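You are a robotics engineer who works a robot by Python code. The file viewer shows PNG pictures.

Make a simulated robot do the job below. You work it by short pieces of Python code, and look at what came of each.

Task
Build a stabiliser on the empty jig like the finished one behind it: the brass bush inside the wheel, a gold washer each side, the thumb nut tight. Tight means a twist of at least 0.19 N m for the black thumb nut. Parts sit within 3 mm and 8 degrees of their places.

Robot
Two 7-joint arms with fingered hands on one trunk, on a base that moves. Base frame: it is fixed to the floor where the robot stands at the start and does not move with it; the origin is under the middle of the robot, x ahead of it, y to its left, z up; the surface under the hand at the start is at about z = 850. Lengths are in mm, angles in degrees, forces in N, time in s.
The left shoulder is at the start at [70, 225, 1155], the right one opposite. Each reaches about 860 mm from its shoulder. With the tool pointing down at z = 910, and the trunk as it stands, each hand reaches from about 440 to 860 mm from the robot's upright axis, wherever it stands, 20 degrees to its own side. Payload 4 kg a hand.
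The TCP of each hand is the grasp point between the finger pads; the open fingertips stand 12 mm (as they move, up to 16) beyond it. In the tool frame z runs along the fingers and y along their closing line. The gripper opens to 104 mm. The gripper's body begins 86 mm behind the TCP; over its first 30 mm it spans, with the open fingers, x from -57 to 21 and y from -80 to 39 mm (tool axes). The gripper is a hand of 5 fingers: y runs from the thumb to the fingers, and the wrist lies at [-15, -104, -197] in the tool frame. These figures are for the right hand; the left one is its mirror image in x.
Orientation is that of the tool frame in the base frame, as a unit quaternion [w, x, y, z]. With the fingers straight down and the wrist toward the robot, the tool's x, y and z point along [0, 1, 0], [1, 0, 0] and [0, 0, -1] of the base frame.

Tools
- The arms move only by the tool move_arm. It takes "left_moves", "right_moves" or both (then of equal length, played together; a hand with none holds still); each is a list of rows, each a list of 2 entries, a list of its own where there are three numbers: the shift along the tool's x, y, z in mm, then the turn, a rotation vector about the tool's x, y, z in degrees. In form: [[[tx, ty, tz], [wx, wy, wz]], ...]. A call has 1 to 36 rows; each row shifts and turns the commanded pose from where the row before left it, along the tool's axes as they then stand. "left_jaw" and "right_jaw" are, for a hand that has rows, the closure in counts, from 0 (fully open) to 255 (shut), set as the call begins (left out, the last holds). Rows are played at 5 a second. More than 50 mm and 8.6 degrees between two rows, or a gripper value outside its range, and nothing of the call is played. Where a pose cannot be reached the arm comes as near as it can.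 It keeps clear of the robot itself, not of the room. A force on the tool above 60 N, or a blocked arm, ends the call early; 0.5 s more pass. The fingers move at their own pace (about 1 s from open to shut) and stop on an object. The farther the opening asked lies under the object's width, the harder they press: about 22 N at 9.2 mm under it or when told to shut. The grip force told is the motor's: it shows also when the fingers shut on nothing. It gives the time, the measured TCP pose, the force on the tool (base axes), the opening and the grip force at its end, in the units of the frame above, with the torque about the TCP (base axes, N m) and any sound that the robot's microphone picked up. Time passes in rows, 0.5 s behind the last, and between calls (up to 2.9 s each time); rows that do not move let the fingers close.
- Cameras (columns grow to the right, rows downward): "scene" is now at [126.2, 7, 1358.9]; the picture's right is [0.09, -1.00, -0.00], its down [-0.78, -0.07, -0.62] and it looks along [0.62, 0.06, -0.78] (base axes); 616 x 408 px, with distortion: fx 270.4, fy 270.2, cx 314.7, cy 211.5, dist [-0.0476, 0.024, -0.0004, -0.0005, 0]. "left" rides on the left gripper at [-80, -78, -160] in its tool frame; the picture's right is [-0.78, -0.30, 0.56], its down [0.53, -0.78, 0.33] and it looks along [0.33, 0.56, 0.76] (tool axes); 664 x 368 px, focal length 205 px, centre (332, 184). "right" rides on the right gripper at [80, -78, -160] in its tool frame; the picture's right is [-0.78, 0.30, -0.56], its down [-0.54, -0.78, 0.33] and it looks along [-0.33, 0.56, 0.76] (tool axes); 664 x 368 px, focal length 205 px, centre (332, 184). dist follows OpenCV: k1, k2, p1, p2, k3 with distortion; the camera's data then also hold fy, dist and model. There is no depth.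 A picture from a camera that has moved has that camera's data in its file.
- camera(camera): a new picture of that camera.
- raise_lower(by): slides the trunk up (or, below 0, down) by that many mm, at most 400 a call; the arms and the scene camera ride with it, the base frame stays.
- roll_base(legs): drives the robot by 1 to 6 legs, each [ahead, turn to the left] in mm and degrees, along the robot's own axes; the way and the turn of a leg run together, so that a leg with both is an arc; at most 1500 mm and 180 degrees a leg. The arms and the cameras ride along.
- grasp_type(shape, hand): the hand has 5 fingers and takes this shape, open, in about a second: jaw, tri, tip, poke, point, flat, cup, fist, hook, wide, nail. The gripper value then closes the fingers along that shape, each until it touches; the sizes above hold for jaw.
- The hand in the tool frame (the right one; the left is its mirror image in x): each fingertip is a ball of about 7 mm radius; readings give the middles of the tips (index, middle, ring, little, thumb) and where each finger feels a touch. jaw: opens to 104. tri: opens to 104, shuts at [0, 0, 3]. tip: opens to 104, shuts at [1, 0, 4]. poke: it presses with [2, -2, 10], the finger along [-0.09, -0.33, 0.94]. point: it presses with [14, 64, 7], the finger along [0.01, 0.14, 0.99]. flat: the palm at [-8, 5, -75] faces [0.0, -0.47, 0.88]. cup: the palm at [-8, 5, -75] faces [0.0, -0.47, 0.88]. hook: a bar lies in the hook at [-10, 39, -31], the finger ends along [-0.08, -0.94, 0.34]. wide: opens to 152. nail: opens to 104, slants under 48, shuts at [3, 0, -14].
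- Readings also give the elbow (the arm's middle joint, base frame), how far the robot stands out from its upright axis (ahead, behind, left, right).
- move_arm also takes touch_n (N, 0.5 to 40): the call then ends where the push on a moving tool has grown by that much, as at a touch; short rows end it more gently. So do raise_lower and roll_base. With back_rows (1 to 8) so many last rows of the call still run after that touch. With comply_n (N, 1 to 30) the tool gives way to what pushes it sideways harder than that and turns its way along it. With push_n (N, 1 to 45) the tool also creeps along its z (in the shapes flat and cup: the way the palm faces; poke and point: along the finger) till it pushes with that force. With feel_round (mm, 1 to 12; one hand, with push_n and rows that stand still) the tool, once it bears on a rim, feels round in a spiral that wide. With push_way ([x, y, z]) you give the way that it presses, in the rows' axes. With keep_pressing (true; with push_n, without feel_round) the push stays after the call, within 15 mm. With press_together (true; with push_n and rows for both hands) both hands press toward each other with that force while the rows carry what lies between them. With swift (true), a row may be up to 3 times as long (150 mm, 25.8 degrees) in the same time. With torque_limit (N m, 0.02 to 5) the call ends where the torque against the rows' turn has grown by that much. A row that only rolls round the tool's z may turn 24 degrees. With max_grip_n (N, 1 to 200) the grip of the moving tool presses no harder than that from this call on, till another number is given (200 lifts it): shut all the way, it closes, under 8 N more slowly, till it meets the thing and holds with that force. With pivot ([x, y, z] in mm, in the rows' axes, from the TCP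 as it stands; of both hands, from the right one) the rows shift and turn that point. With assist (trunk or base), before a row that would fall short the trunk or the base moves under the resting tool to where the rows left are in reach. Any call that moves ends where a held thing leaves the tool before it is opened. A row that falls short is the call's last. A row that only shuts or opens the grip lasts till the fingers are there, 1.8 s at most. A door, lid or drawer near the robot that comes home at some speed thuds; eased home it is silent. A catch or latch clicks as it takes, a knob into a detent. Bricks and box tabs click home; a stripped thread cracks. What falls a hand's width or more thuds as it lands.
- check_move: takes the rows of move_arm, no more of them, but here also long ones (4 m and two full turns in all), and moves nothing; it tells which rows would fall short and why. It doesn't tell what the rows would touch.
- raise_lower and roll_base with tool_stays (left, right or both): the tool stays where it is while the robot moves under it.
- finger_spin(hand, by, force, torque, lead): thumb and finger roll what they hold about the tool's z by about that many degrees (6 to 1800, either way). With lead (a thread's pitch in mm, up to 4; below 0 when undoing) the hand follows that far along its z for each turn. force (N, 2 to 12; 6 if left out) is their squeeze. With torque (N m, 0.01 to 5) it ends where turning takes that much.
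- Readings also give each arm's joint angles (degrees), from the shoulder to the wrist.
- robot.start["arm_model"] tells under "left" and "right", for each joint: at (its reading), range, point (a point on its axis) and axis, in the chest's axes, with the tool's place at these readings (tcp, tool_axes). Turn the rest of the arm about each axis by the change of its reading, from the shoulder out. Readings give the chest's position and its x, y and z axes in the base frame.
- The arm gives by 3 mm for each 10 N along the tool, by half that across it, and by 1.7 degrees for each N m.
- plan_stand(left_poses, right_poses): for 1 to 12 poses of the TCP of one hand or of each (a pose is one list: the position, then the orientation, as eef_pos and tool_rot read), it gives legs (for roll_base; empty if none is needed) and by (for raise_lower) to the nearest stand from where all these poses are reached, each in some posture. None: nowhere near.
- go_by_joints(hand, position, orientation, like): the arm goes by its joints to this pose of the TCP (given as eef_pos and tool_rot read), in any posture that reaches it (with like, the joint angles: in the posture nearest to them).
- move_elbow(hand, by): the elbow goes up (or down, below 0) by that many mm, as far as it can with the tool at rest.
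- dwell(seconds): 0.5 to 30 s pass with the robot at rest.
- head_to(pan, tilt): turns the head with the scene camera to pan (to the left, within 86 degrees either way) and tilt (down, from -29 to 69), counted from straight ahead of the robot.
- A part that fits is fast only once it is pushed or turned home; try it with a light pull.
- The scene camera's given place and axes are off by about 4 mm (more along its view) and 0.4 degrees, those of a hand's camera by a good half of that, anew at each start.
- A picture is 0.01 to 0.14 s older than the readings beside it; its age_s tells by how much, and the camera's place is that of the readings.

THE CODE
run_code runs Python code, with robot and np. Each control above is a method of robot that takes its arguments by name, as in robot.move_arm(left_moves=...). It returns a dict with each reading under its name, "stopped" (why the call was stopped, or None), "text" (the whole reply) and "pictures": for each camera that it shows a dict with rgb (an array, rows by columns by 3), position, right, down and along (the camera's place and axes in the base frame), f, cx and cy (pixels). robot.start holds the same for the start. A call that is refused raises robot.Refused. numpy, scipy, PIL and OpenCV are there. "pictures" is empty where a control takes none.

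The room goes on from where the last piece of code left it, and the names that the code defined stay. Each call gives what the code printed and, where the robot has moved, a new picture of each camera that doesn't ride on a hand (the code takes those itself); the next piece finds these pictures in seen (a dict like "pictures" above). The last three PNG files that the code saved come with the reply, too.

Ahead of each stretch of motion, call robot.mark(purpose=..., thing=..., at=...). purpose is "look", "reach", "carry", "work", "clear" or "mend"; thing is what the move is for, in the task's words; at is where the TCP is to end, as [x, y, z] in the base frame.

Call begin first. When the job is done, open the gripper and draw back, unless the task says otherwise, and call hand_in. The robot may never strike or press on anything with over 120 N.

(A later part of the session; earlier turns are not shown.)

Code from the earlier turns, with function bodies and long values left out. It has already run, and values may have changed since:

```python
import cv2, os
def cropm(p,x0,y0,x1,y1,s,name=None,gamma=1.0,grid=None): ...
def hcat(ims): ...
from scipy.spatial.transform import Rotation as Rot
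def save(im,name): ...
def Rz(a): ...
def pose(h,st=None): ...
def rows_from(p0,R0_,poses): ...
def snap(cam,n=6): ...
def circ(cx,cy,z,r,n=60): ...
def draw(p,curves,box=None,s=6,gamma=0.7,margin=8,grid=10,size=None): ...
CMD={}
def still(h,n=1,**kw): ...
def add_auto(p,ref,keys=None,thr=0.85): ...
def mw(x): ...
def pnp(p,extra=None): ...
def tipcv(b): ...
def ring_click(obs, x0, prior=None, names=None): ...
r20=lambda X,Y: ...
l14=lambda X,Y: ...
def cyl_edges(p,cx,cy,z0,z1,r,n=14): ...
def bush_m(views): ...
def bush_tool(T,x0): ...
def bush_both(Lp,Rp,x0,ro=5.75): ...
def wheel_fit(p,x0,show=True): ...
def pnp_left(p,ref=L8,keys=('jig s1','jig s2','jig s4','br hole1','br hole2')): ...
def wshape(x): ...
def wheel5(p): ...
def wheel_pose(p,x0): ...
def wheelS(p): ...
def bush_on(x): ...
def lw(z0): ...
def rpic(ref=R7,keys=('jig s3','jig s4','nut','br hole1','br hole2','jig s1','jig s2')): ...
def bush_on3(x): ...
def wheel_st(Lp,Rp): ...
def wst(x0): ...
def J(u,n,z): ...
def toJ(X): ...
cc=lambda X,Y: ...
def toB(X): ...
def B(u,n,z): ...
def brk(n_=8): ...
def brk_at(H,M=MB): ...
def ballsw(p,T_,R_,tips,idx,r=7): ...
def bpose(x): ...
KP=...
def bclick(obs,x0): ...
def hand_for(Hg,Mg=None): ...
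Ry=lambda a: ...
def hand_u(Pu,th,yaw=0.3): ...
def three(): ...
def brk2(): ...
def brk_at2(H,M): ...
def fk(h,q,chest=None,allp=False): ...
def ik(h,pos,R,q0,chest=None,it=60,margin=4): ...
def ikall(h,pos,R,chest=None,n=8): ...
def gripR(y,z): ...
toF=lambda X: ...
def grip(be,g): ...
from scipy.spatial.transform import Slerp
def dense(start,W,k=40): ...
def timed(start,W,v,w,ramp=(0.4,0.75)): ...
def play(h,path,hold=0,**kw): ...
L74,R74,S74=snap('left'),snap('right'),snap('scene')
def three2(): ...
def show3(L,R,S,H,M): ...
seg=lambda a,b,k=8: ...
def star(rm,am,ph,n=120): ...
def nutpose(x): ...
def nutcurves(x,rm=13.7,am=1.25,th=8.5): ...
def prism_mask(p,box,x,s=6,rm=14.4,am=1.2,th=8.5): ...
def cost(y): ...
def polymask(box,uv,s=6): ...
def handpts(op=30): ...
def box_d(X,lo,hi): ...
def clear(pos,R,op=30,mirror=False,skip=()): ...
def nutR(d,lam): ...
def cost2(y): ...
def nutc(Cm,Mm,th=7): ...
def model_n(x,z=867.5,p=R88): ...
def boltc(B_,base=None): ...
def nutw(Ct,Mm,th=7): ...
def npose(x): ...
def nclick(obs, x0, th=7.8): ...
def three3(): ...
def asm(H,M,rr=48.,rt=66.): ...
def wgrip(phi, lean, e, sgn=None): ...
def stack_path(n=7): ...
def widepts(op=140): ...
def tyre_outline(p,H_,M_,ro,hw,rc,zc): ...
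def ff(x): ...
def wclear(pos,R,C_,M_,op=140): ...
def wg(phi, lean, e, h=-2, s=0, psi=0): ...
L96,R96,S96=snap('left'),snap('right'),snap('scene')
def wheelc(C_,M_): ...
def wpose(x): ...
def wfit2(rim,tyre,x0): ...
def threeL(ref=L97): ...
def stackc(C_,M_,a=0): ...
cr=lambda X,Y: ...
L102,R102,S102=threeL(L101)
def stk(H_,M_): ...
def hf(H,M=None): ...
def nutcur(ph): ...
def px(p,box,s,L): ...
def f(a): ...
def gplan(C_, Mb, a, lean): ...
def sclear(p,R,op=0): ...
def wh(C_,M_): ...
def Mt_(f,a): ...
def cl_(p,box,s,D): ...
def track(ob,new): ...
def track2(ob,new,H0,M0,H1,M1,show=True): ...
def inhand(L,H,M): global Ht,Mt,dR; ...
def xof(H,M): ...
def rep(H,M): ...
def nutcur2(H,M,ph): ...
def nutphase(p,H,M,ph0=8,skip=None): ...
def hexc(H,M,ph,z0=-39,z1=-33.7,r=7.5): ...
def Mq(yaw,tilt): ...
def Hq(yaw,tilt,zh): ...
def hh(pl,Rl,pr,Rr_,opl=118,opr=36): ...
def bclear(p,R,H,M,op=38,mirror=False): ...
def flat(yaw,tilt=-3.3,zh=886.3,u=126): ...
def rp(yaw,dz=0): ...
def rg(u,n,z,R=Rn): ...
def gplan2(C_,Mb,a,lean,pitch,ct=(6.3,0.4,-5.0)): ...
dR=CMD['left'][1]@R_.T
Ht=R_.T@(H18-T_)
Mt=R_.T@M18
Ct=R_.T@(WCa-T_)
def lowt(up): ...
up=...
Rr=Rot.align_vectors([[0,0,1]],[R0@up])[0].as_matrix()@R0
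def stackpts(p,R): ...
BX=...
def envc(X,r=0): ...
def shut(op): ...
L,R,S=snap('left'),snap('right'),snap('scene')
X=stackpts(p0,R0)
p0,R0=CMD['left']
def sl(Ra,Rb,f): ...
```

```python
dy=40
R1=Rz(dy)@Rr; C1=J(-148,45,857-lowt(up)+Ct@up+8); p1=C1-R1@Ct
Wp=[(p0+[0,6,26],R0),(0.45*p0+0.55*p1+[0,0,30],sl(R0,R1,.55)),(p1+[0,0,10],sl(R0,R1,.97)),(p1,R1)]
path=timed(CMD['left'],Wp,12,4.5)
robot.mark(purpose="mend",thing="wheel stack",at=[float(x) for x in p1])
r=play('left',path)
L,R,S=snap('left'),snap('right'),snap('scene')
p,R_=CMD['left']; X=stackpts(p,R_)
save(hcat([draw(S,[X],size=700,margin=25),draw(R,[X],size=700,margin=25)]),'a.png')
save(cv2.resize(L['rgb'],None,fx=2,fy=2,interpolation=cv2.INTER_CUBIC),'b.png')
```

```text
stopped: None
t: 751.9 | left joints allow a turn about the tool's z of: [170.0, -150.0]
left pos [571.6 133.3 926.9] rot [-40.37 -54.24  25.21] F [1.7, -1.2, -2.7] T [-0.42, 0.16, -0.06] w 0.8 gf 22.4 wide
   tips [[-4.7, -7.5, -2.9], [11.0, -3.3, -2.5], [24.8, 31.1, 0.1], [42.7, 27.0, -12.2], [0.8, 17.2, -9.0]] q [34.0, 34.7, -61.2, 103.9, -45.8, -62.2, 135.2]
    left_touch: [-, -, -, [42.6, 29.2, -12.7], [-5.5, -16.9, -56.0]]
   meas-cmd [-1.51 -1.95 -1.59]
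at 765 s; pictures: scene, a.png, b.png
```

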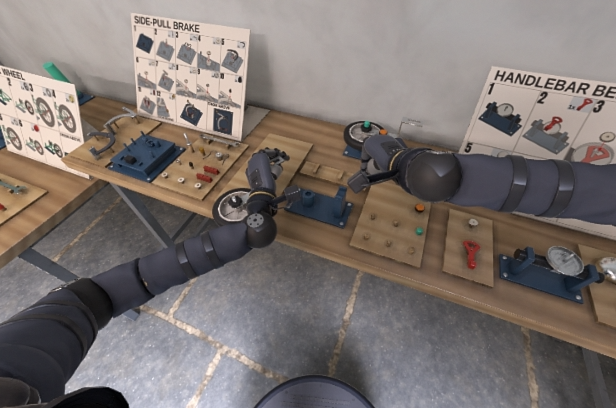

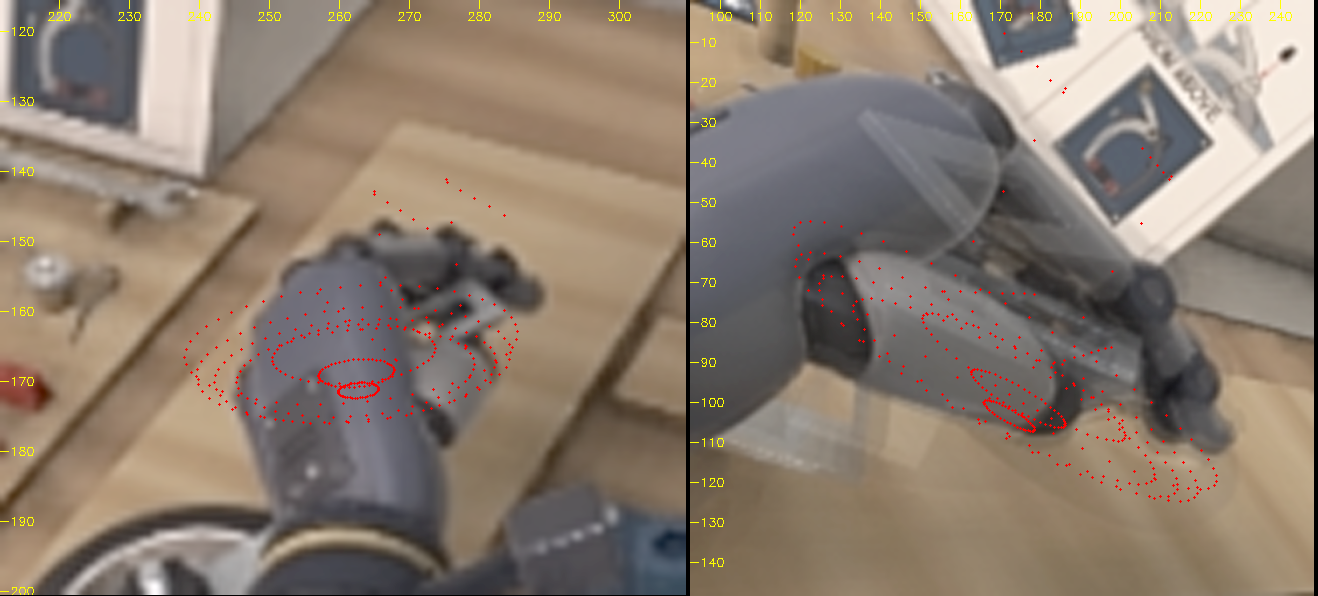

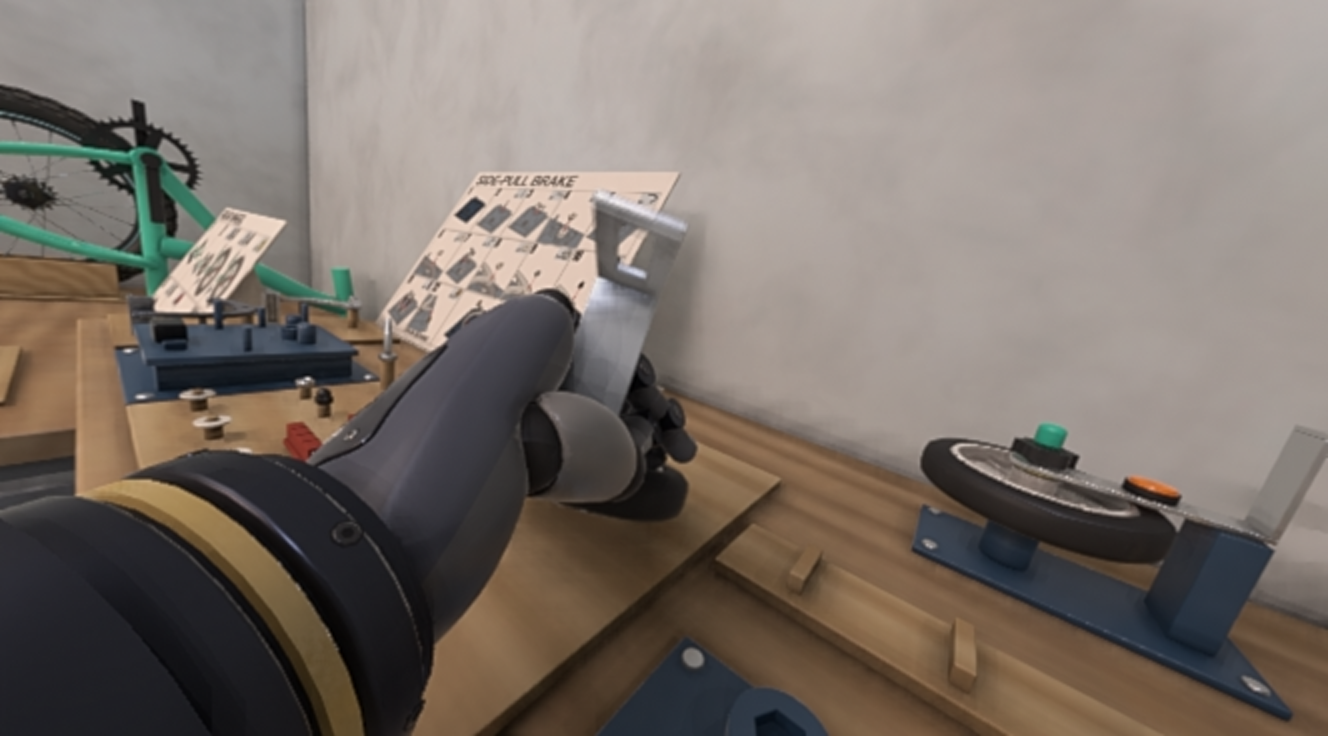

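```python
L,R,S=snap('left',3),snap('right',3),snap('scene',3)
save(cropm(S,180,120,330,260,7,None,0.7,10),'a.png')
save(cv2.resize(L['rgb'],None,fx=2,fy=2,interpolation=cv2.INTER_CUBIC),'b.png')
save(cv2.resize(R['rgb'],None,fx=2,fy=2,interpolation=cv2.INTER_CUBIC),'c.png')
r=robot.camera(camera='left'); print(r['text'])
```

```text
taken
at 777 s; pictures: a.png, b.png, c.png
```

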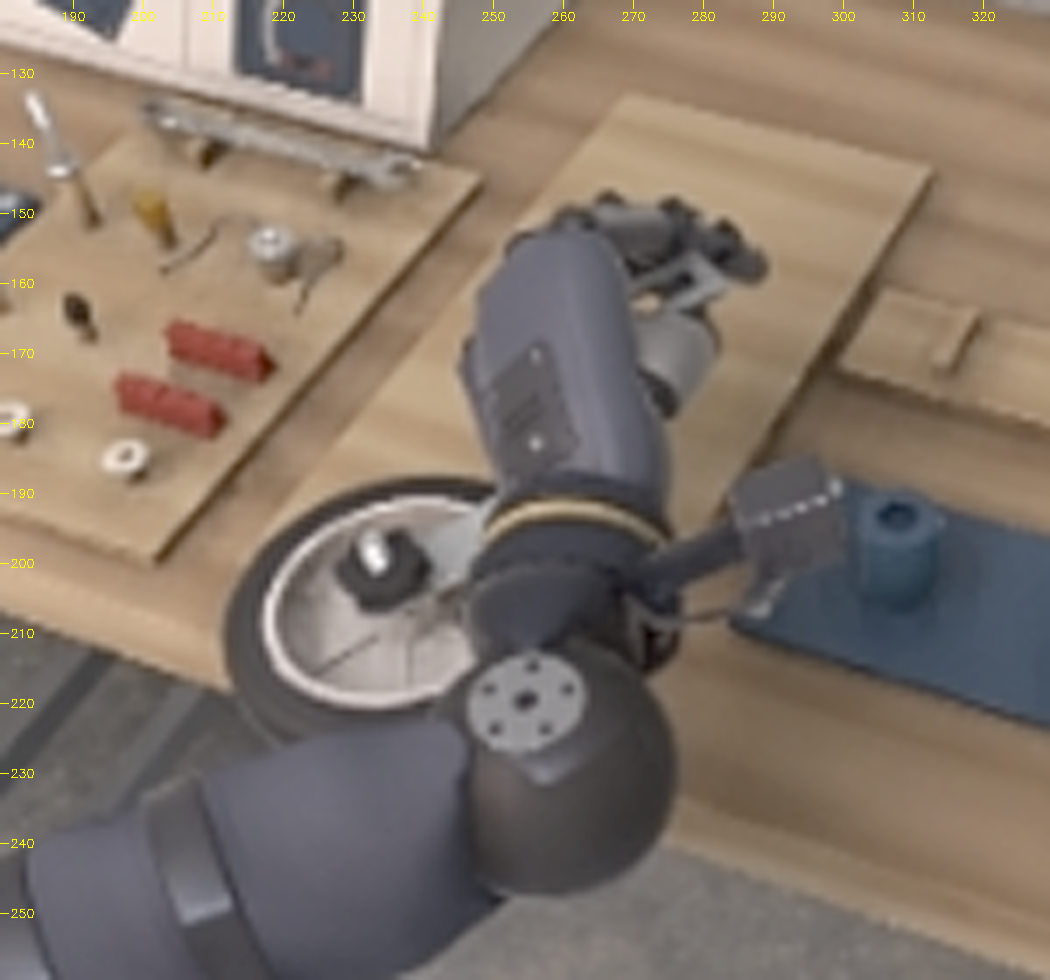

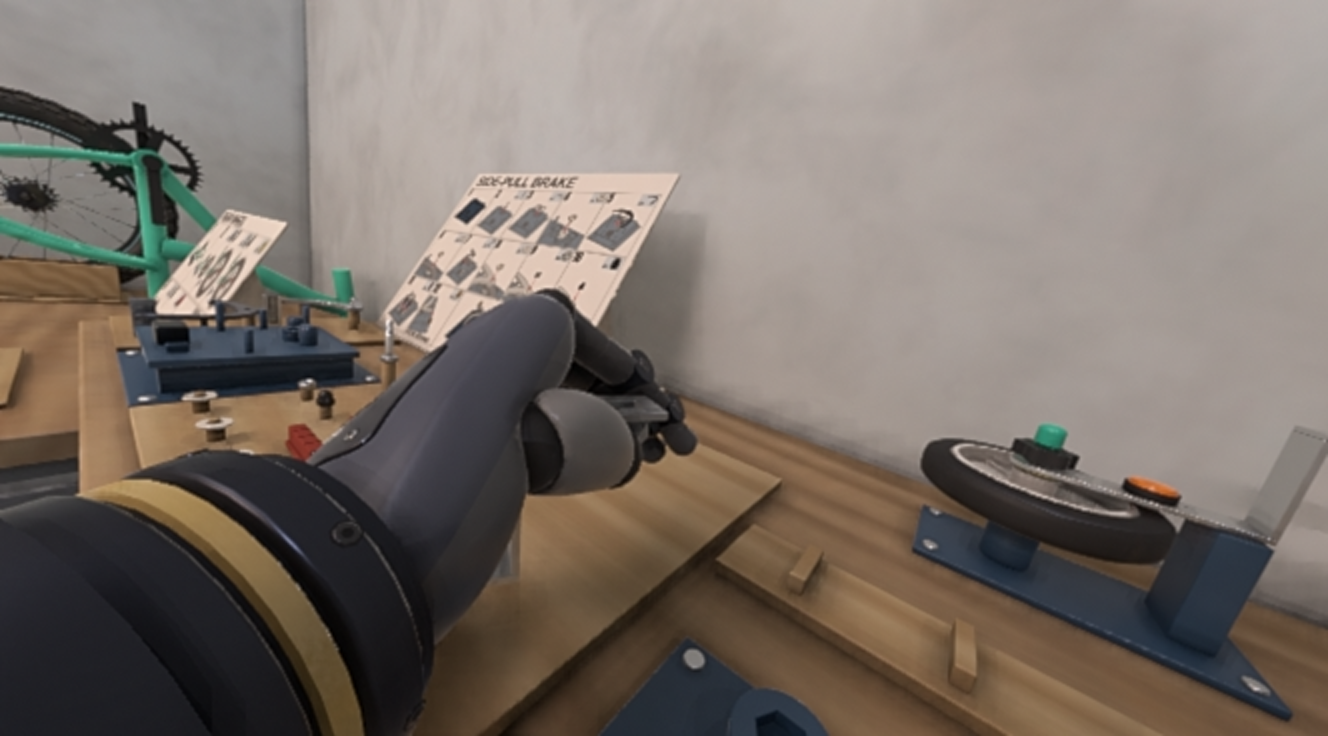

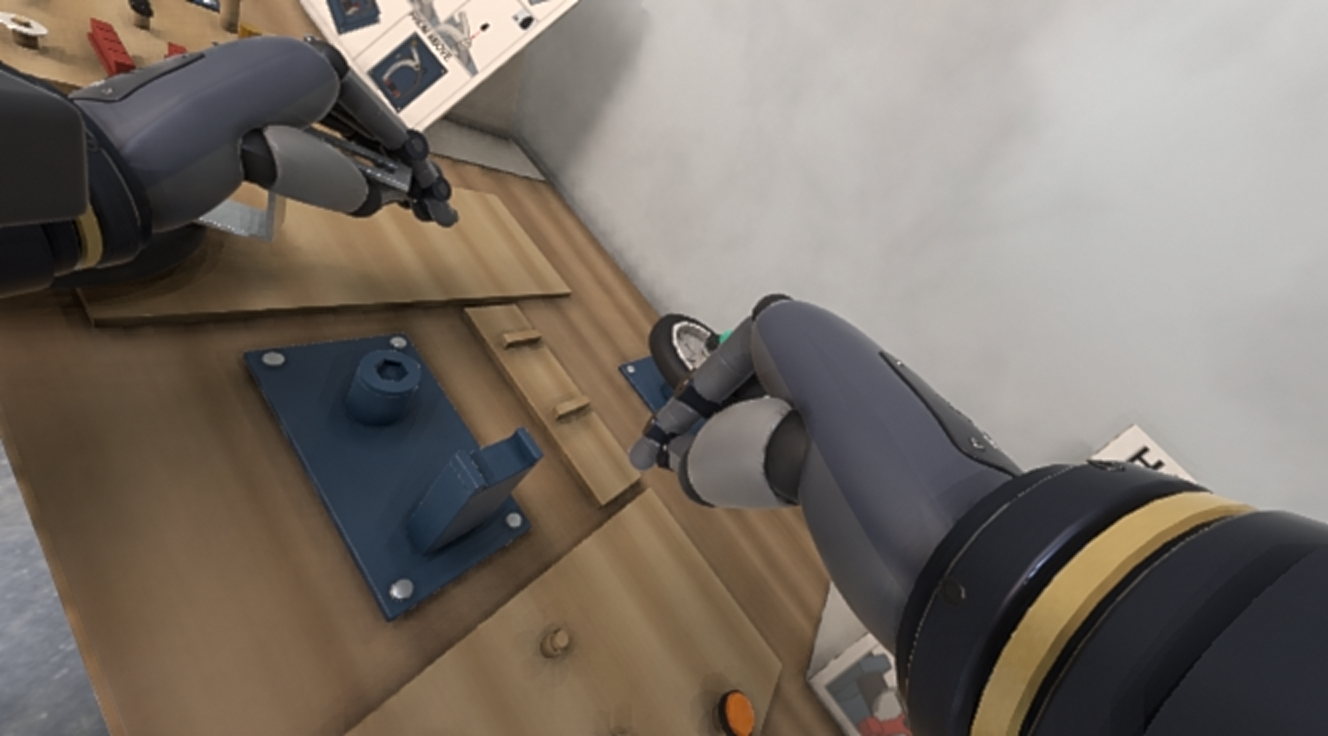

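```python
print(KP)
L,R,S=snap('left',5),snap('right',5),snap('scene',5)
add_auto(R,R96,keys=['jig s4','jig s3'],thr=0.8)
add_auto(S,S74,keys=['jig s2','jig s4','jig s3'],thr=0.85)
for q in (R,S):
    try: pnp(q)
    except Exception as e: print('no pnp',e)
L139,R139,S139=L,R,S
save(cropm(R,20,30,240,170,6,None,0.6,10),'a.png')
save(hcat([cropm(S,205,180,265,232,12,None,0.6,10),cropm(S,255,140,295,180,12,None,0.6,10)]),'b.png')
save(cropm(L,230,160,360,300,7,None,0.6,10),'c.png')
```

```text
{'h1': (0, 0, -0.7), 'h2': (48.1, 0, -0.8), 'tn': (88, -12, 55), 'tf': (88, 12, 55), 'en': (140.3, -12, 55), 'sn': (102.3, -5, 55), 'sf': (102.3, 5, 55), 'heel_p': (91, 12, -3), 'heelin_p': (88, 12, 0), 'top_p': (88, 12, 55), 'end_p': (140.3, 12, 53.5), 'end_m': (140.3, -12, 52), 'heelmid_p': (89.5, 12, -1.5), 'topmid_p': (89.5, 12, 53.5), 'h1b': (0, 0, -1.5), 'h2b': (48.1, 0, -1.0), 'nose_p': (-6, 12, -1.5), 'tp': (88, 12, 55), 'tm': (88, -12, 55), 'ep': (140.3, 12, 55), 'em': (140.3, -12, 55), 's1p': (102.3, 5, 55), 's1m': (102.3, -5, 55), 's2p': (133.5, 5, 55), 's2m': (133.5, -5, 55), 'h1u': (0, 0, -3), 'h2u': (48.1, 0, -3), 'h1t': (0, 0, 0), 'tip': (0, 0, 22.15), 'lin_p': (88, 12, 0), 'lin_m': (88, -12, 0), 'lout_p': (91, 12, -3), 'emi': (140.3, -12, 52), 'epi': (140.3, 12, 52)}
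jig s4 0.96 [-0.4  0.6  0. ]; 
jig s2 0.87 [ 0. -1.  0.]; jig s4 0.99 [-0.6 -0.2  0. ]; jig s3 0.99 [-0.2 -0.2  0. ]; 
pnp n 1 [0.28, -0.46, 0.07, -0.02, -0.02, -0.01] rms px 0.05
pnp n 3 [0.02, 0.13, 0.1, 0.01, -0.01, 0.02] rms px 0.12
at 790 s; pictures: a.png, b.png, c.png
```

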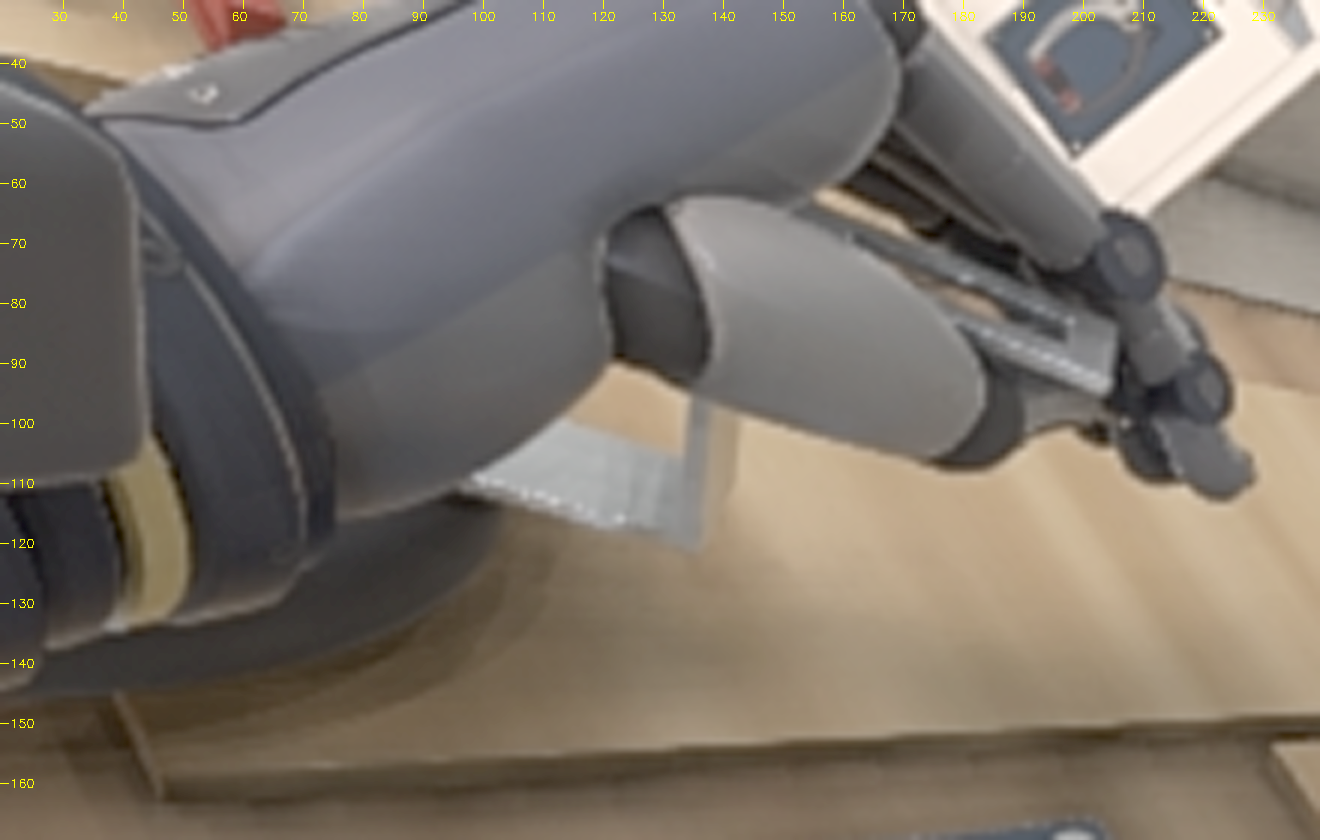

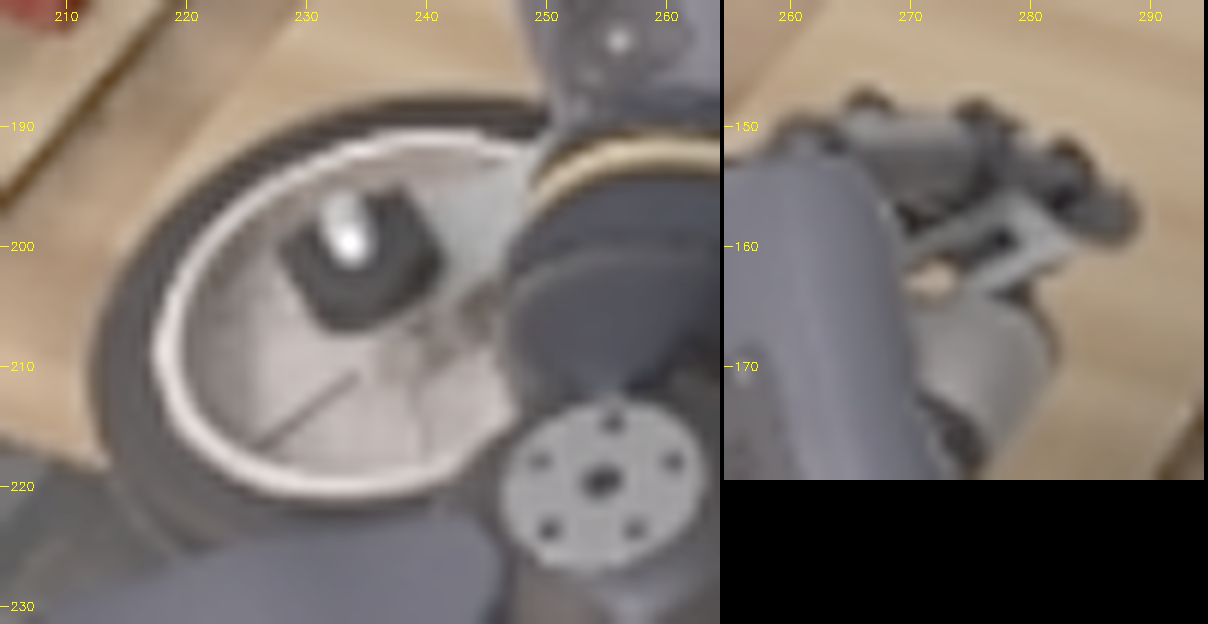

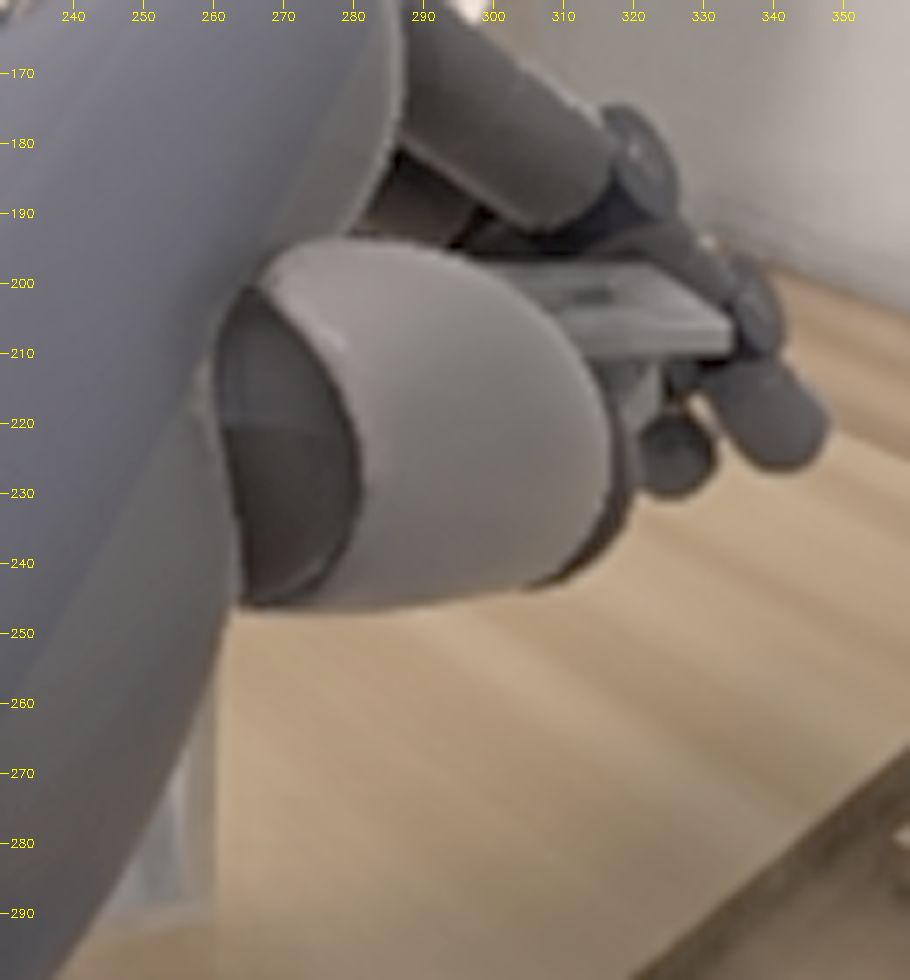

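```python
KP['lout_m']=(91,-12,-3)
ob=[(S,'tip',(232.7,196.8)),(S,'ep',(278.7,155.6)),(S,'em',(283.2,159.0)),(R,'lout_m',(135.2,120.3)),(R,'em',(204.5,92.3)),(R,'ep',(205,82.3)),(L,'em',(333.3,205.3)),(L,'ep',(321.5,197))]
x=bclick(ob,[450,190,895,0,0,80])
H19,M19=bpose(x); rep(H19,M19)
print('axis',M19[:,2],'U',M19[:,0],'az',np.degrees(np.arctan2(M19[1,0],M19[0,0])),'wheel centre J',toJ(H19+M19@[0,0,-18.5]),'CoG',toJ(H19+M19@[24,0,-10]))
cur=stk(H19,M19)[:-1]+[H19+M19@[0,0,-18.5]+circ(0,0,12,43.3,60)@M19.T,H19+M19@[0,0,-18.5]+circ(0,0,0,60.5,60)@M19.T]
save(hcat([draw(S,cur,size=700),draw(L,cur[:-2],box=(220,170,360,310),size=700)]),'a.png'); save(draw(R,cur,box=(0,30,240,170),s=5),'b.png')
p,R_=CMD['left']
print('flat in tool frame',[(k,R_.T@(H19+M19@np.array(KP[k])-p)) for k in ('tp','tm','ep','em','lout_m','lout_p','h1t','tip')])
print('M in tool',R_.T@M19)
print('wrist',p+R_@[15,-104,-197])
```

```text
click fit [441.59, 229.66, 893.34, -2.53, -3.89, 60.88] [ 0.2 -0.   0.1 -0.7  1.4  0.5 -0.1  0.  -0.1 -0.4  0.5  0.1 -0.   0.1 -0.3 -0. ]
H [-141.13  -93.82  893.34] rot [-2.53 -3.89 60.88] head [-138.12  -93.96  854.45] bar [-102.59  -24.8   893.07]
axis [0.02 0.07 1.  ] U [ 0.71 -0.71  0.03] az -45.06871716573051 wheel centre J [-139.7   -93.89  874.89] CoG [-128.72  -72.88  884.2 ]
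flat in tool frame [('tp', array([ 18.19,   9.83, -74.76])), ('tm', array([  6.03,  -8.63, -84.1 ])), ('ep', array([-10.61,   6.76, -31.21])), ('em', array([-22.77, -11.7 , -40.55])), ('lout_m', array([ 42.85, -45.71, -58.76])), ('lout_p', array([ 55.01, -27.25, -49.42])), ('h1t', array([  97.05,  -29.24, -131.05])), ('tip', array([  82.35,  -15.14, -139.77]))]
M in tool [[-0.55  0.51 -0.66]
 [-0.06  0.77  0.64]
 [ 0.83  0.39 -0.39]]
wrist [350.29 148.17 934.49]
at 790 s; pictures: a.png, b.png
```

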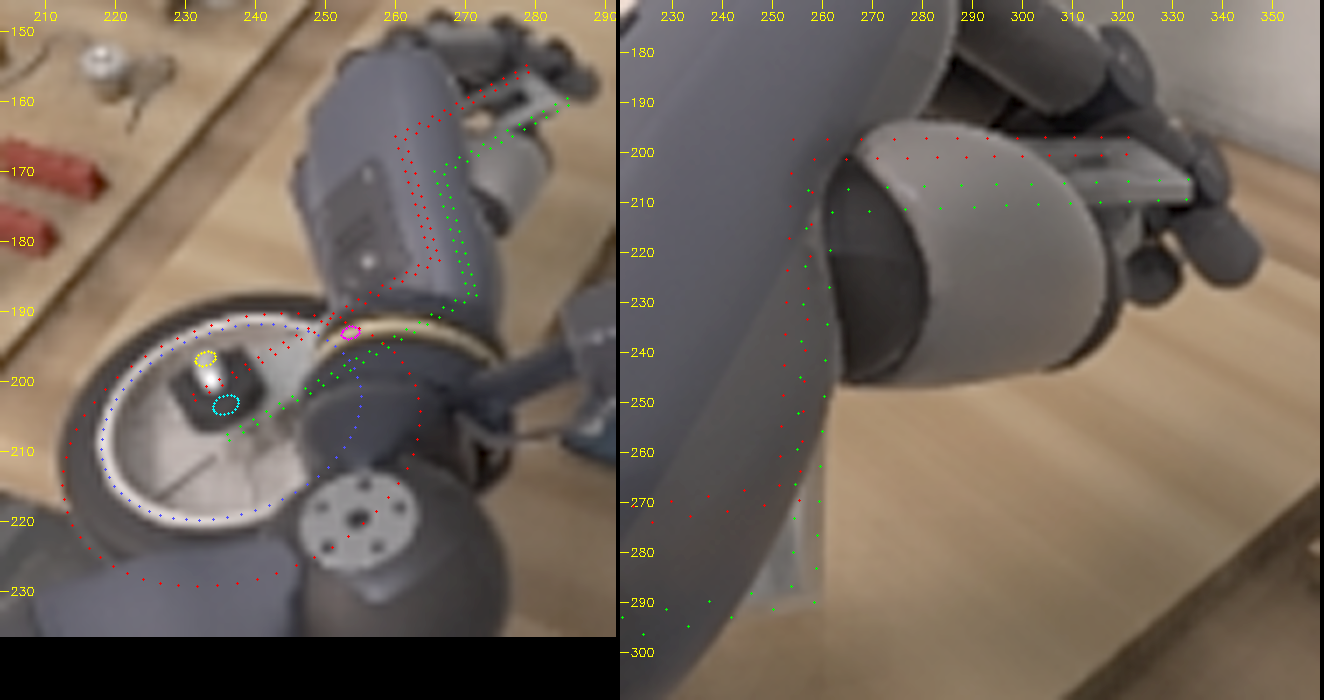

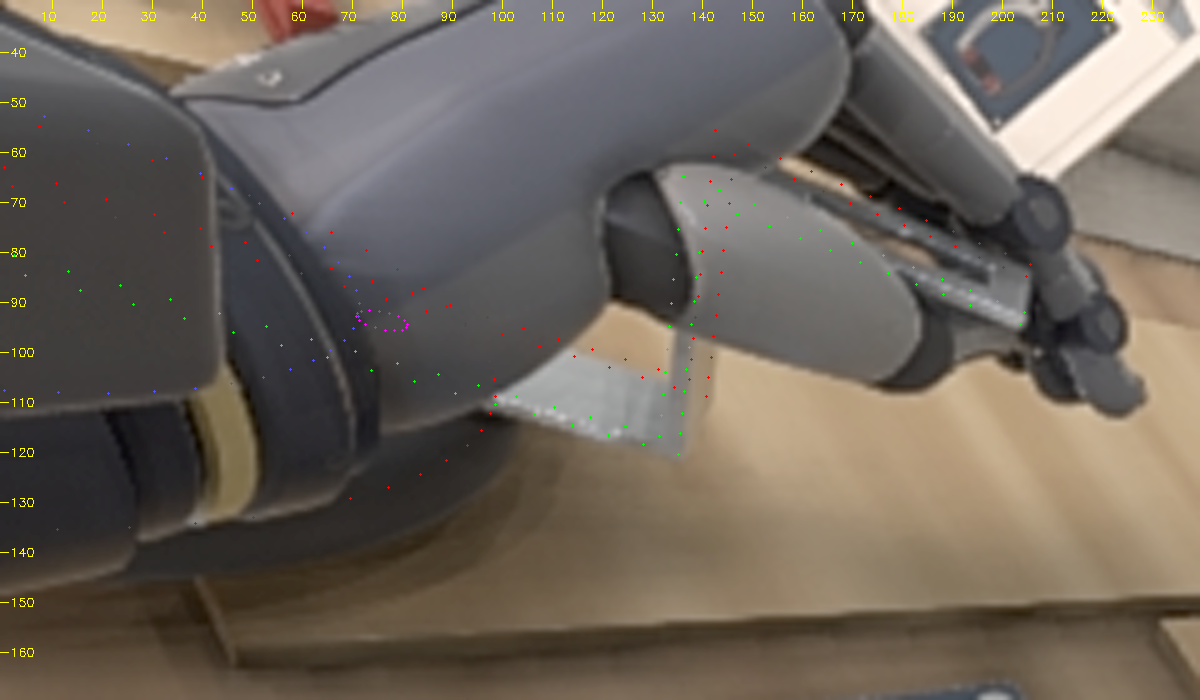

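```python
C19=H19+M19@[0,0,-18.5]-[0,0,3]
p0,R0=CMD['left']
for op in (100,144): print(op,wclear(p0,R0,C19,M19,op))
Nw=M19[:,1]
for k in (10,25,40,60): print(k,wclear(p0+[0,0,k]-Nw*min(k,25)*0.4,R0,C19,M19,144))
# settled guess
Ms=Rot.from_rotvec(np.radians(5)*Nw).as_matrix()@M19
for a in (50,58,66,80):
  for lean in (-12,0):
    pg,Rg=gplan2(C19,Ms,a,lean,0,ct=(5.5,0.4,-5.5))
    pre=pg+[0,0,105]
    Wp=[(p0+[0,0,35]-Nw*10,R0),(p0+[-15,5,80]-Nw*10,sl(R0,Rg,0.15)),(pre,Rg),(pg,Rg)]
    path=timed(CMD['left'],Wp,25,7)
    t=robot.check_move(left_moves=rows_from(*CMD['left'],path))['text']
    print(a,lean,len(path),t[:130].replace('\n',' ')); print('    ',wclear(pg,Rg,C19,Ms,126))
```

```text
100 {'post': (100.7, 15), 'plate': (30.6, 11), 'bench': (35.6, 11), 'lboard': (41.1, 11), 'bboard': (43.1, 12), 'model': (137.2, 12), 'upper': (1.3, 17), 'riser': (1.3, 17), 'lower': (23.6, 20), 'nut': (17.2, 20), 'tyre': (18.6, 21)}
144 {'post': (90.2, 11), 'plate': (23.5, 11), 'bench': (28.5, 11), 'lboard': (46.9, 21), 'bboard': (59.6, 12), 'model': (153.7, 12), 'upper': (1.3, 17), 'riser': (1.3, 17), 'lower': (23.6, 20), 'nut': (17.2, 20), 'tyre': (18.6, 21)}
10 {'post': (86.7, 11), 'plate': (33.8, 11), 'bench': (38.8, 11), 'lboard': (57.0, 11), 'bboard': (64.7, 12), 'model': (155.1, 12), 'upper': (6.6, 18), 'riser': (6.6, 18), 'lower': (34.0, 20), 'nut': (24.5, 20), 'tyre': (29.4, 21)}
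25 {'post': (81.4, 11), 'plate': (49.2, 11), 'bench': (54.2, 11), 'lboard': (71.0, 11), 'bboard': (74.4, 12), 'model': (157.3, 12), 'upper': (14.8, 18), 'riser': (14.8, 18), 'lower': (49.9, 20), 'nut': (37.5, 20), 'tyre': (45.7, 21)}
40 {'post': (81.4, 11), 'plate': (64.2, 11), 'bench': (69.2, 11), 'lboard': (82.2, 11), 'bboard': (83.3, 12), 'model': (157.3, 12), 'upper': (26.8, 18), 'riser': (26.8, 18), 'lower': (64.8, 20), 'nut': (50.7, 20), 'tyre': (60.1, 21)}
60 {'post': (83.9, 11), 'plate': (84.2, 11), 'bench': (89.2, 11), 'lboard': (98.5, 11), 'bboard': (97.4, 12), 'model': (157.3, 12), 'upper': (35.9, 13), 'riser': (43.3, 20), 'lower': (81.7, 13), 'nut': (69.1, 20), 'tyre': (79.6, 21)}
50 -12 18 every row is in reach left fingertips at the last pose, as now bent (base frame): [[436.0, 215.0, 869.0], [440.0, 232.0, 866.0], [
     {'post': (195.5, 24), 'plate': (97.0, 0), 'bench': (2.4, 6), 'lboard': (-4.0, 6), 'bboard': (137.4, 0), 'model': (251.6, 0), 'upper': (51.6, 3), 'riser': (42.8, 2), 'lower': (21.6, 2), 'nut': (21.4, 3), 'tyre': (0.9, 5)}
50 0 19 every row is in reach left fingertips at the last pose, as now bent (base frame): [[437.0, 216.0, 867.0], [440.0, 233.0, 867.0], [
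     {'post': (161.8, 24), 'plate': (96.5, 0), 'bench': (3.3, 6), 'lboard': (-3.7, 6), 'bboard': (137.3, 0), 'model': (251.5, 2), 'upper': (42.8, 3), 'riser': (38.1, 3), 'lower': (18.5, 2), 'nut': (22.1, 17), 'tyre': (0.9, 5)}
58 -12 18 every row is in reach left fingertips at the last pose, as now bent (base frame): [[439.0, 215.0, 869.0], [439.0, 233.0, 866.0], [
     {'post': (184.9, 24), 'plate': (106.3, 0), 'bench': (2.5, 6), 'lboard': (-4.0, 6), 'bboard': (145.3, 0), 'model': (259.3, 0), 'upper': (58.4, 3), 'riser': (51.5, 2), 'lower': (27.4, 2), 'nut': (21.4, 17), 'tyre': (0.9, 5)}
58 0 19 every row is in reach left fingertips at the last pose, as now bent (base frame): [[439.0, 216.0, 866.0], [439.0, 234.0, 867.0], [
     {'post': (149.7, 24), 'plate': (104.8, 2), 'bench': (3.4, 6), 'lboard': (-3.6, 6), 'bboard': (145.2, 0), 'model': (258.3, 2), 'upper': (46.4, 4), 'riser': (45.0, 3), 'lower': (24.9, 2), 'nut': (22.2, 17), 'tyre': (0.9, 5)}
66 -12 18 every row is in reach left fingertips at the last pose, as now bent (base frame): [[441.0, 215.0, 869.0], [439.0, 233.0, 866.0], [
     {'post': (175.1, 24), 'plate': (110.8, 11), 'bench': (2.7, 6), 'lboard': (-4.0, 6), 'bboard': (154.1, 0), 'model': (267.9, 0), 'upper': (65.4, 3), 'riser': (60.3, 2), 'lower': (32.4, 2), 'nut': (21.0, 17), 'tyre': (0.9, 5)}
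66 0 18 every row is in reach left fingertips at the last pose, as now bent (base frame): [[441.0, 216.0, 866.0], [438.0, 234.0, 867.0], [
     {'post': (139.4, 24), 'plate': (109.7, 13), 'bench': (3.6, 6), 'lboard': (-3.4, 6), 'bboard': (153.1, 2), 'model': (265.2, 24), 'upper': (49.9, 4), 'riser': (49.9, 4), 'lower': (30.4, 2), 'nut': (22.3, 17), 'tyre': (0.9, 5)}
80 -12 17 every row is in reach left fingertips at the last pose, as now bent (base frame): [[443.0, 215.0, 868.0], [438.0, 232.0, 866.0], [
     {'post': (161.1, 24), 'plate': (94.9, 11), 'bench': (3.2, 6), 'lboard': (-3.8, 6), 'bboard': (170.7, 0), 'model': (269.5, 24), 'upper': (73.5, 4), 'riser': (73.5, 4), 'lower': (38.4, 2), 'nut': (20.2, 17), 'tyre': (0.9, 5)}
80 0 18 every row is in reach left fingertips at the last pose, as now bent (base frame): [[443.0, 217.0, 866.0], [437.0, 233.0, 867.0], [
     {'post': (127.2, 24), 'plate': (94.8, 11), 'bench': (4.2, 6), 'lboard': (-2.8, 6), 'bboard': (167.9, 2), 'model': (237.8, 24), 'upper': (57.3, 4), 'riser': (57.3, 4), 'lower': (36.7, 3), 'nut': (22.3, 17), 'tyre': (0.9, 5)}
at 798 s; pictures: scene
```

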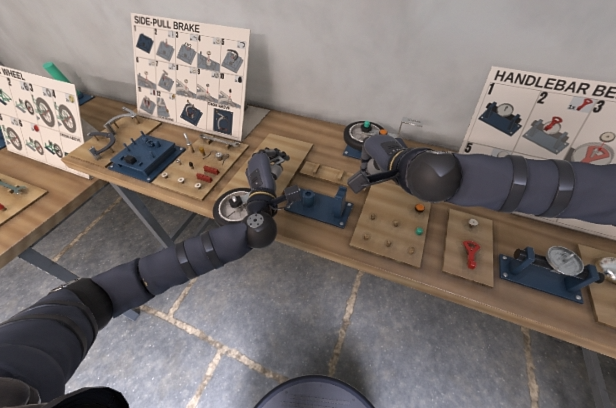

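```python
robot.mark(purpose="clear",thing="wheel stack",at=[float(x) for x in p0])
r=still('left',5,left_jaw=10)
L,R,S=snap('left',2),snap('right',2),snap('scene',2)
save(hcat([draw(S,cur,size=700),draw(L,cur[:-2],box=(200,130,400,330),size=700)]),'a.png'); save(draw(R,cur,box=(0,20,260,190),s=5),'b.png')
```

```text
stopped: None
t: 800.7 | left joints allow a turn about the tool's z of: [170.0, -150.0]
left pos [572.1 133.8 927.6] rot [-40.2  -54.06  25.3 ] F [0.3, -0.3, 0.3] T [0.03, -0.05, 0.02] w 145.2 gf 0.1 wide
   tips [[-5.9, 80.1, -12.8], [11.0, 80.1, -10.3], [28.2, 81.3, -13.8], [44.3, 76.7, -34.4], [-0.3, -80.9, -11.5]] q [34.1, 34.8, -61.1, 104.0, -45.5, -62.1, 135.0]
    left_mean force: [-0.09, 0.03, -0.07]
at 801 s; pictures: scene, a.png, b.png
```

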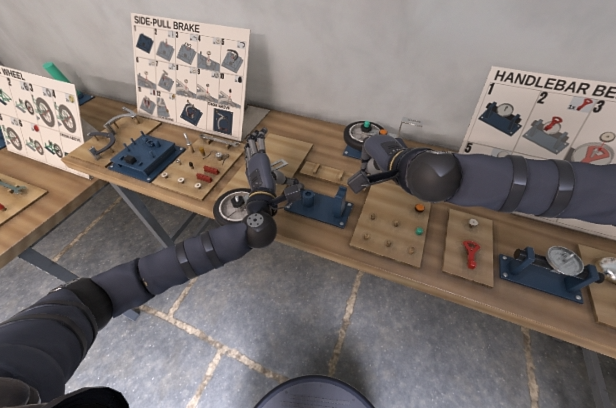

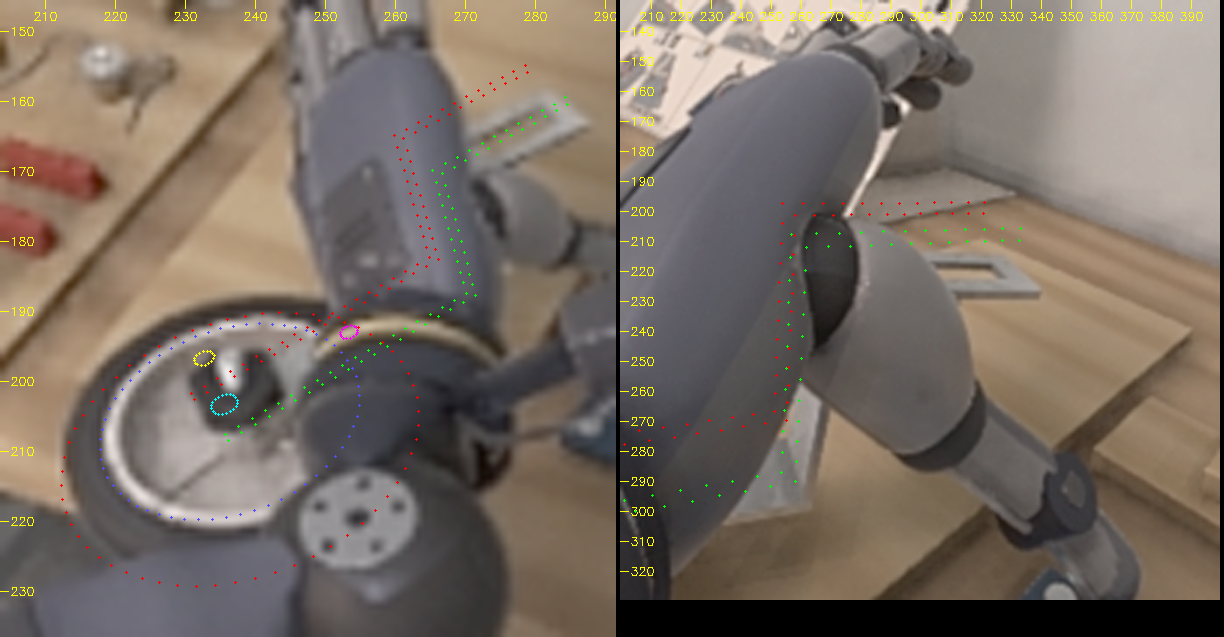

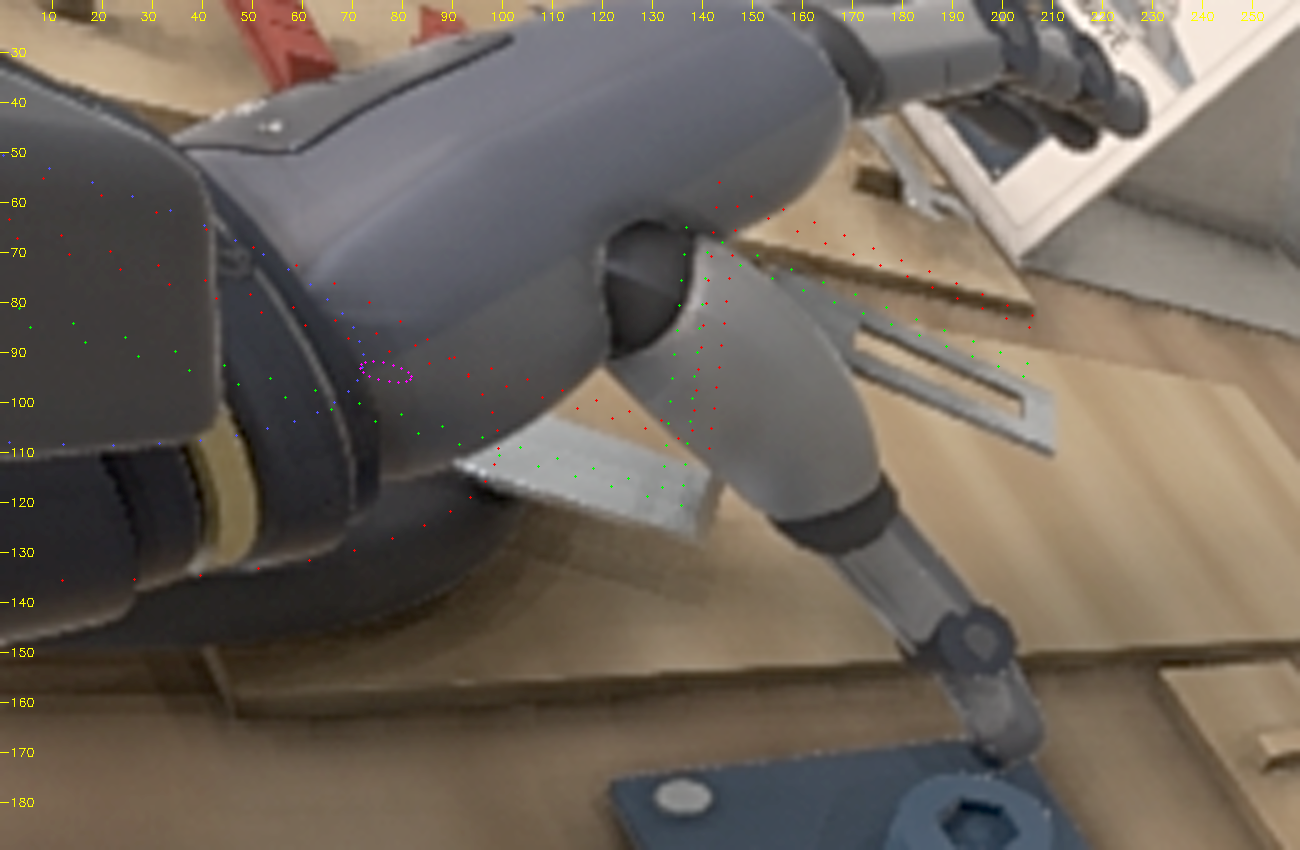

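```python
L,R,S=snap('left',4),snap('right',4),snap('scene',4)
add_auto(R,R96,keys=['jig s4','jig s3'],thr=0.8); add_auto(S,S74,keys=['jig s2','jig s4','jig s3'],thr=0.85)
for q in (R,S):
    try: pnp(q)
    except Exception as e: print('no pnp',e)
L140,R140,S140=L,R,S
ob=[(S,'tip',(236.2,196.6)),(S,'ep',(282.8,158.6)),(S,'em',(287,162.3)),(R,'lout_m',(138.5,127.5)),(R,'em',(209.7,108.5)),(R,'ep',(209.7,97.8)),(L,'em',(338.5,225.3)),(L,'ep',(329,214)),(L,'lout_m',(261,298.5))]
x=bclick(ob,xof(H19,M19)); H20,M20=bpose(x); rep(H20,M20); C20=H20+M20@[0,0,-18.5]
print('axis',M20[:,2],'az',np.degrees(np.arctan2(M20[1,0],M20[0,0])),C20)
p0,R0=CMD['left']; Nw=M20[:,1]
pg,Rg=gplan2(C20,M20,60,-12,0,ct=(5.5,0.4,-5.5)); pre=pg-Rg[:,2]*70
Wp=[(p0+[0,0,35]-Nw*10,R0),(p0+[-22,14,80]-Nw*6,sl(R0,Rg,0.2)),(pre+[25,-20,45],sl(R0,Rg,0.8)),(pre,Rg)]
path=timed(CMD['left'],Wp,25,7)
mn=[]
for p,R_ in path:
    w=wclear(p,R_,C20,M20,144); k=min(w,key=lambda k:w[k][0]); mn.append((k,w[k]))
print(mn)
print('hh',min(hh(p,R_,*pose('right'),144,5) for p,R_ in path))
```

```text
jig s4 0.96 [-0.4  0.8  0. ]; 
jig s2 0.87 [0.2 0.4 0. ]; jig s4 0.98 [-0.6 -0.4  0. ]; jig s3 0.99 [-0.2 -0.4  0. ]; 
pnp n 1 [0.28, -0.62, 0.07, -0.03, -0.02, -0.01] rms px 0.06
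pnp n 3 [0.11, 0.07, -0.04, 0.0, -0.01, 0.01] rms px 0.13
click fit [445.44, 228.47, 892.5, -3.17, 3.71, 62.43] [-1.1 -1.1 -1.  -0.6  0.8  0.6  0.3  0.1  0.  -0.4  0.5 -0.7  0.8  0.5 -2.4 -0.1 -0.1  0.6]
H [-141.05  -89.8   892.5 ] rot [-3.17  3.71 62.43] head [-142.04  -92.79  853.63] bar [-104.69  -20.21  883.2 ]
axis [ 0.07 -0.05  1.  ] az -43.60512265863376 [444.2  229.32 874.06]
[('upper', (17.5, 18)), ('upper', (27.7, 18)), ('upper', (40.0, 13)), ('upper', (48.2, 11)), ('upper', (53.8, 11)), ('upper', (56.9, 11)), ('upper', (67.2, 11)), ('nut', (75.9, 11)), ('nut', (75.9, 11)), ('nut', (75.7, 11)), ('nut', (66.1, 11)), ('nut', (62.0, 11)), ('tyre', (56.8, 6))]
hh 72.5
at 801 s; pictures: none, as the robot has not moved
```

```python
robot.mark(purpose="reach",thing="wheel stack",at=[float(x) for x in pre])
r=play('left',path)
assert not r['stopped']
L,R,S=threeL(L102)
L141,R141,S141=L,R,S
def wcur(H,M): 
    C=H+M@[0,0,-18.5]; return stk(H,M)[:-1]+[C+circ(0,0,12,43.3,60)@M.T,C+circ(0,0,0,60.5,60)@M.T]
cur=wcur(H20,M20)
save(cv2.resize(L['rgb'],None,fx=2,fy=2,interpolation=cv2.INTER_CUBIC),'a.png')
save(hcat([draw(S,cur,size=700),draw(R,cur,size=800)]),'b.png'); save(draw(L,cur,size=1200),'c.png')
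```

```text
stopped: None
t: 803.9 | left joints allow a turn about the tool's z of: [230.0, -100.0]
left pos [446.  233.8 938.9] rot [-8.54  1.87 16.6 ] F [0.1, 0.3, -0.2] T [-0.01, -0.01, 0.04] w 145.2 gf 0.0 wide
   tips [[-5.9, 80.1, -12.8], [11.0, 80.1, -10.3], [28.2, 81.3, -13.8], [44.3, 76.7, -34.4], [-0.3, -80.9, -11.5]] q [57.1, 57.3, -55.7, 122.3, 47.6, -86.8, 74.5]
   meas-cmd [ 0.14 -0.16  0.29]
jig s4 0.96 [-0.4  0.8  0. ]; 
pnp n 1 [0.28, -0.62, 0.07, -0.03, -0.02, -0.01] rms px 0.06

jig s4 0.88 [-2.   0.2  0. ]; 
pnp n 1 [1.61, -0.03, 0.13, -0.01, -0.04, 0.03] rms px 0.07
jig s2 0.96 [0. 0. 0.]; jig s4 0.99 [-0.4 -0.2  0. ]; jig s3 0.98 [-1.  0.  0.]; 
pnp n 3 [0.09, 0.03, 0.06, -0.0, -0.02, 0.01] rms px 0.09
at 804 s; pictures: scene, a.png, b.png, c.png
```

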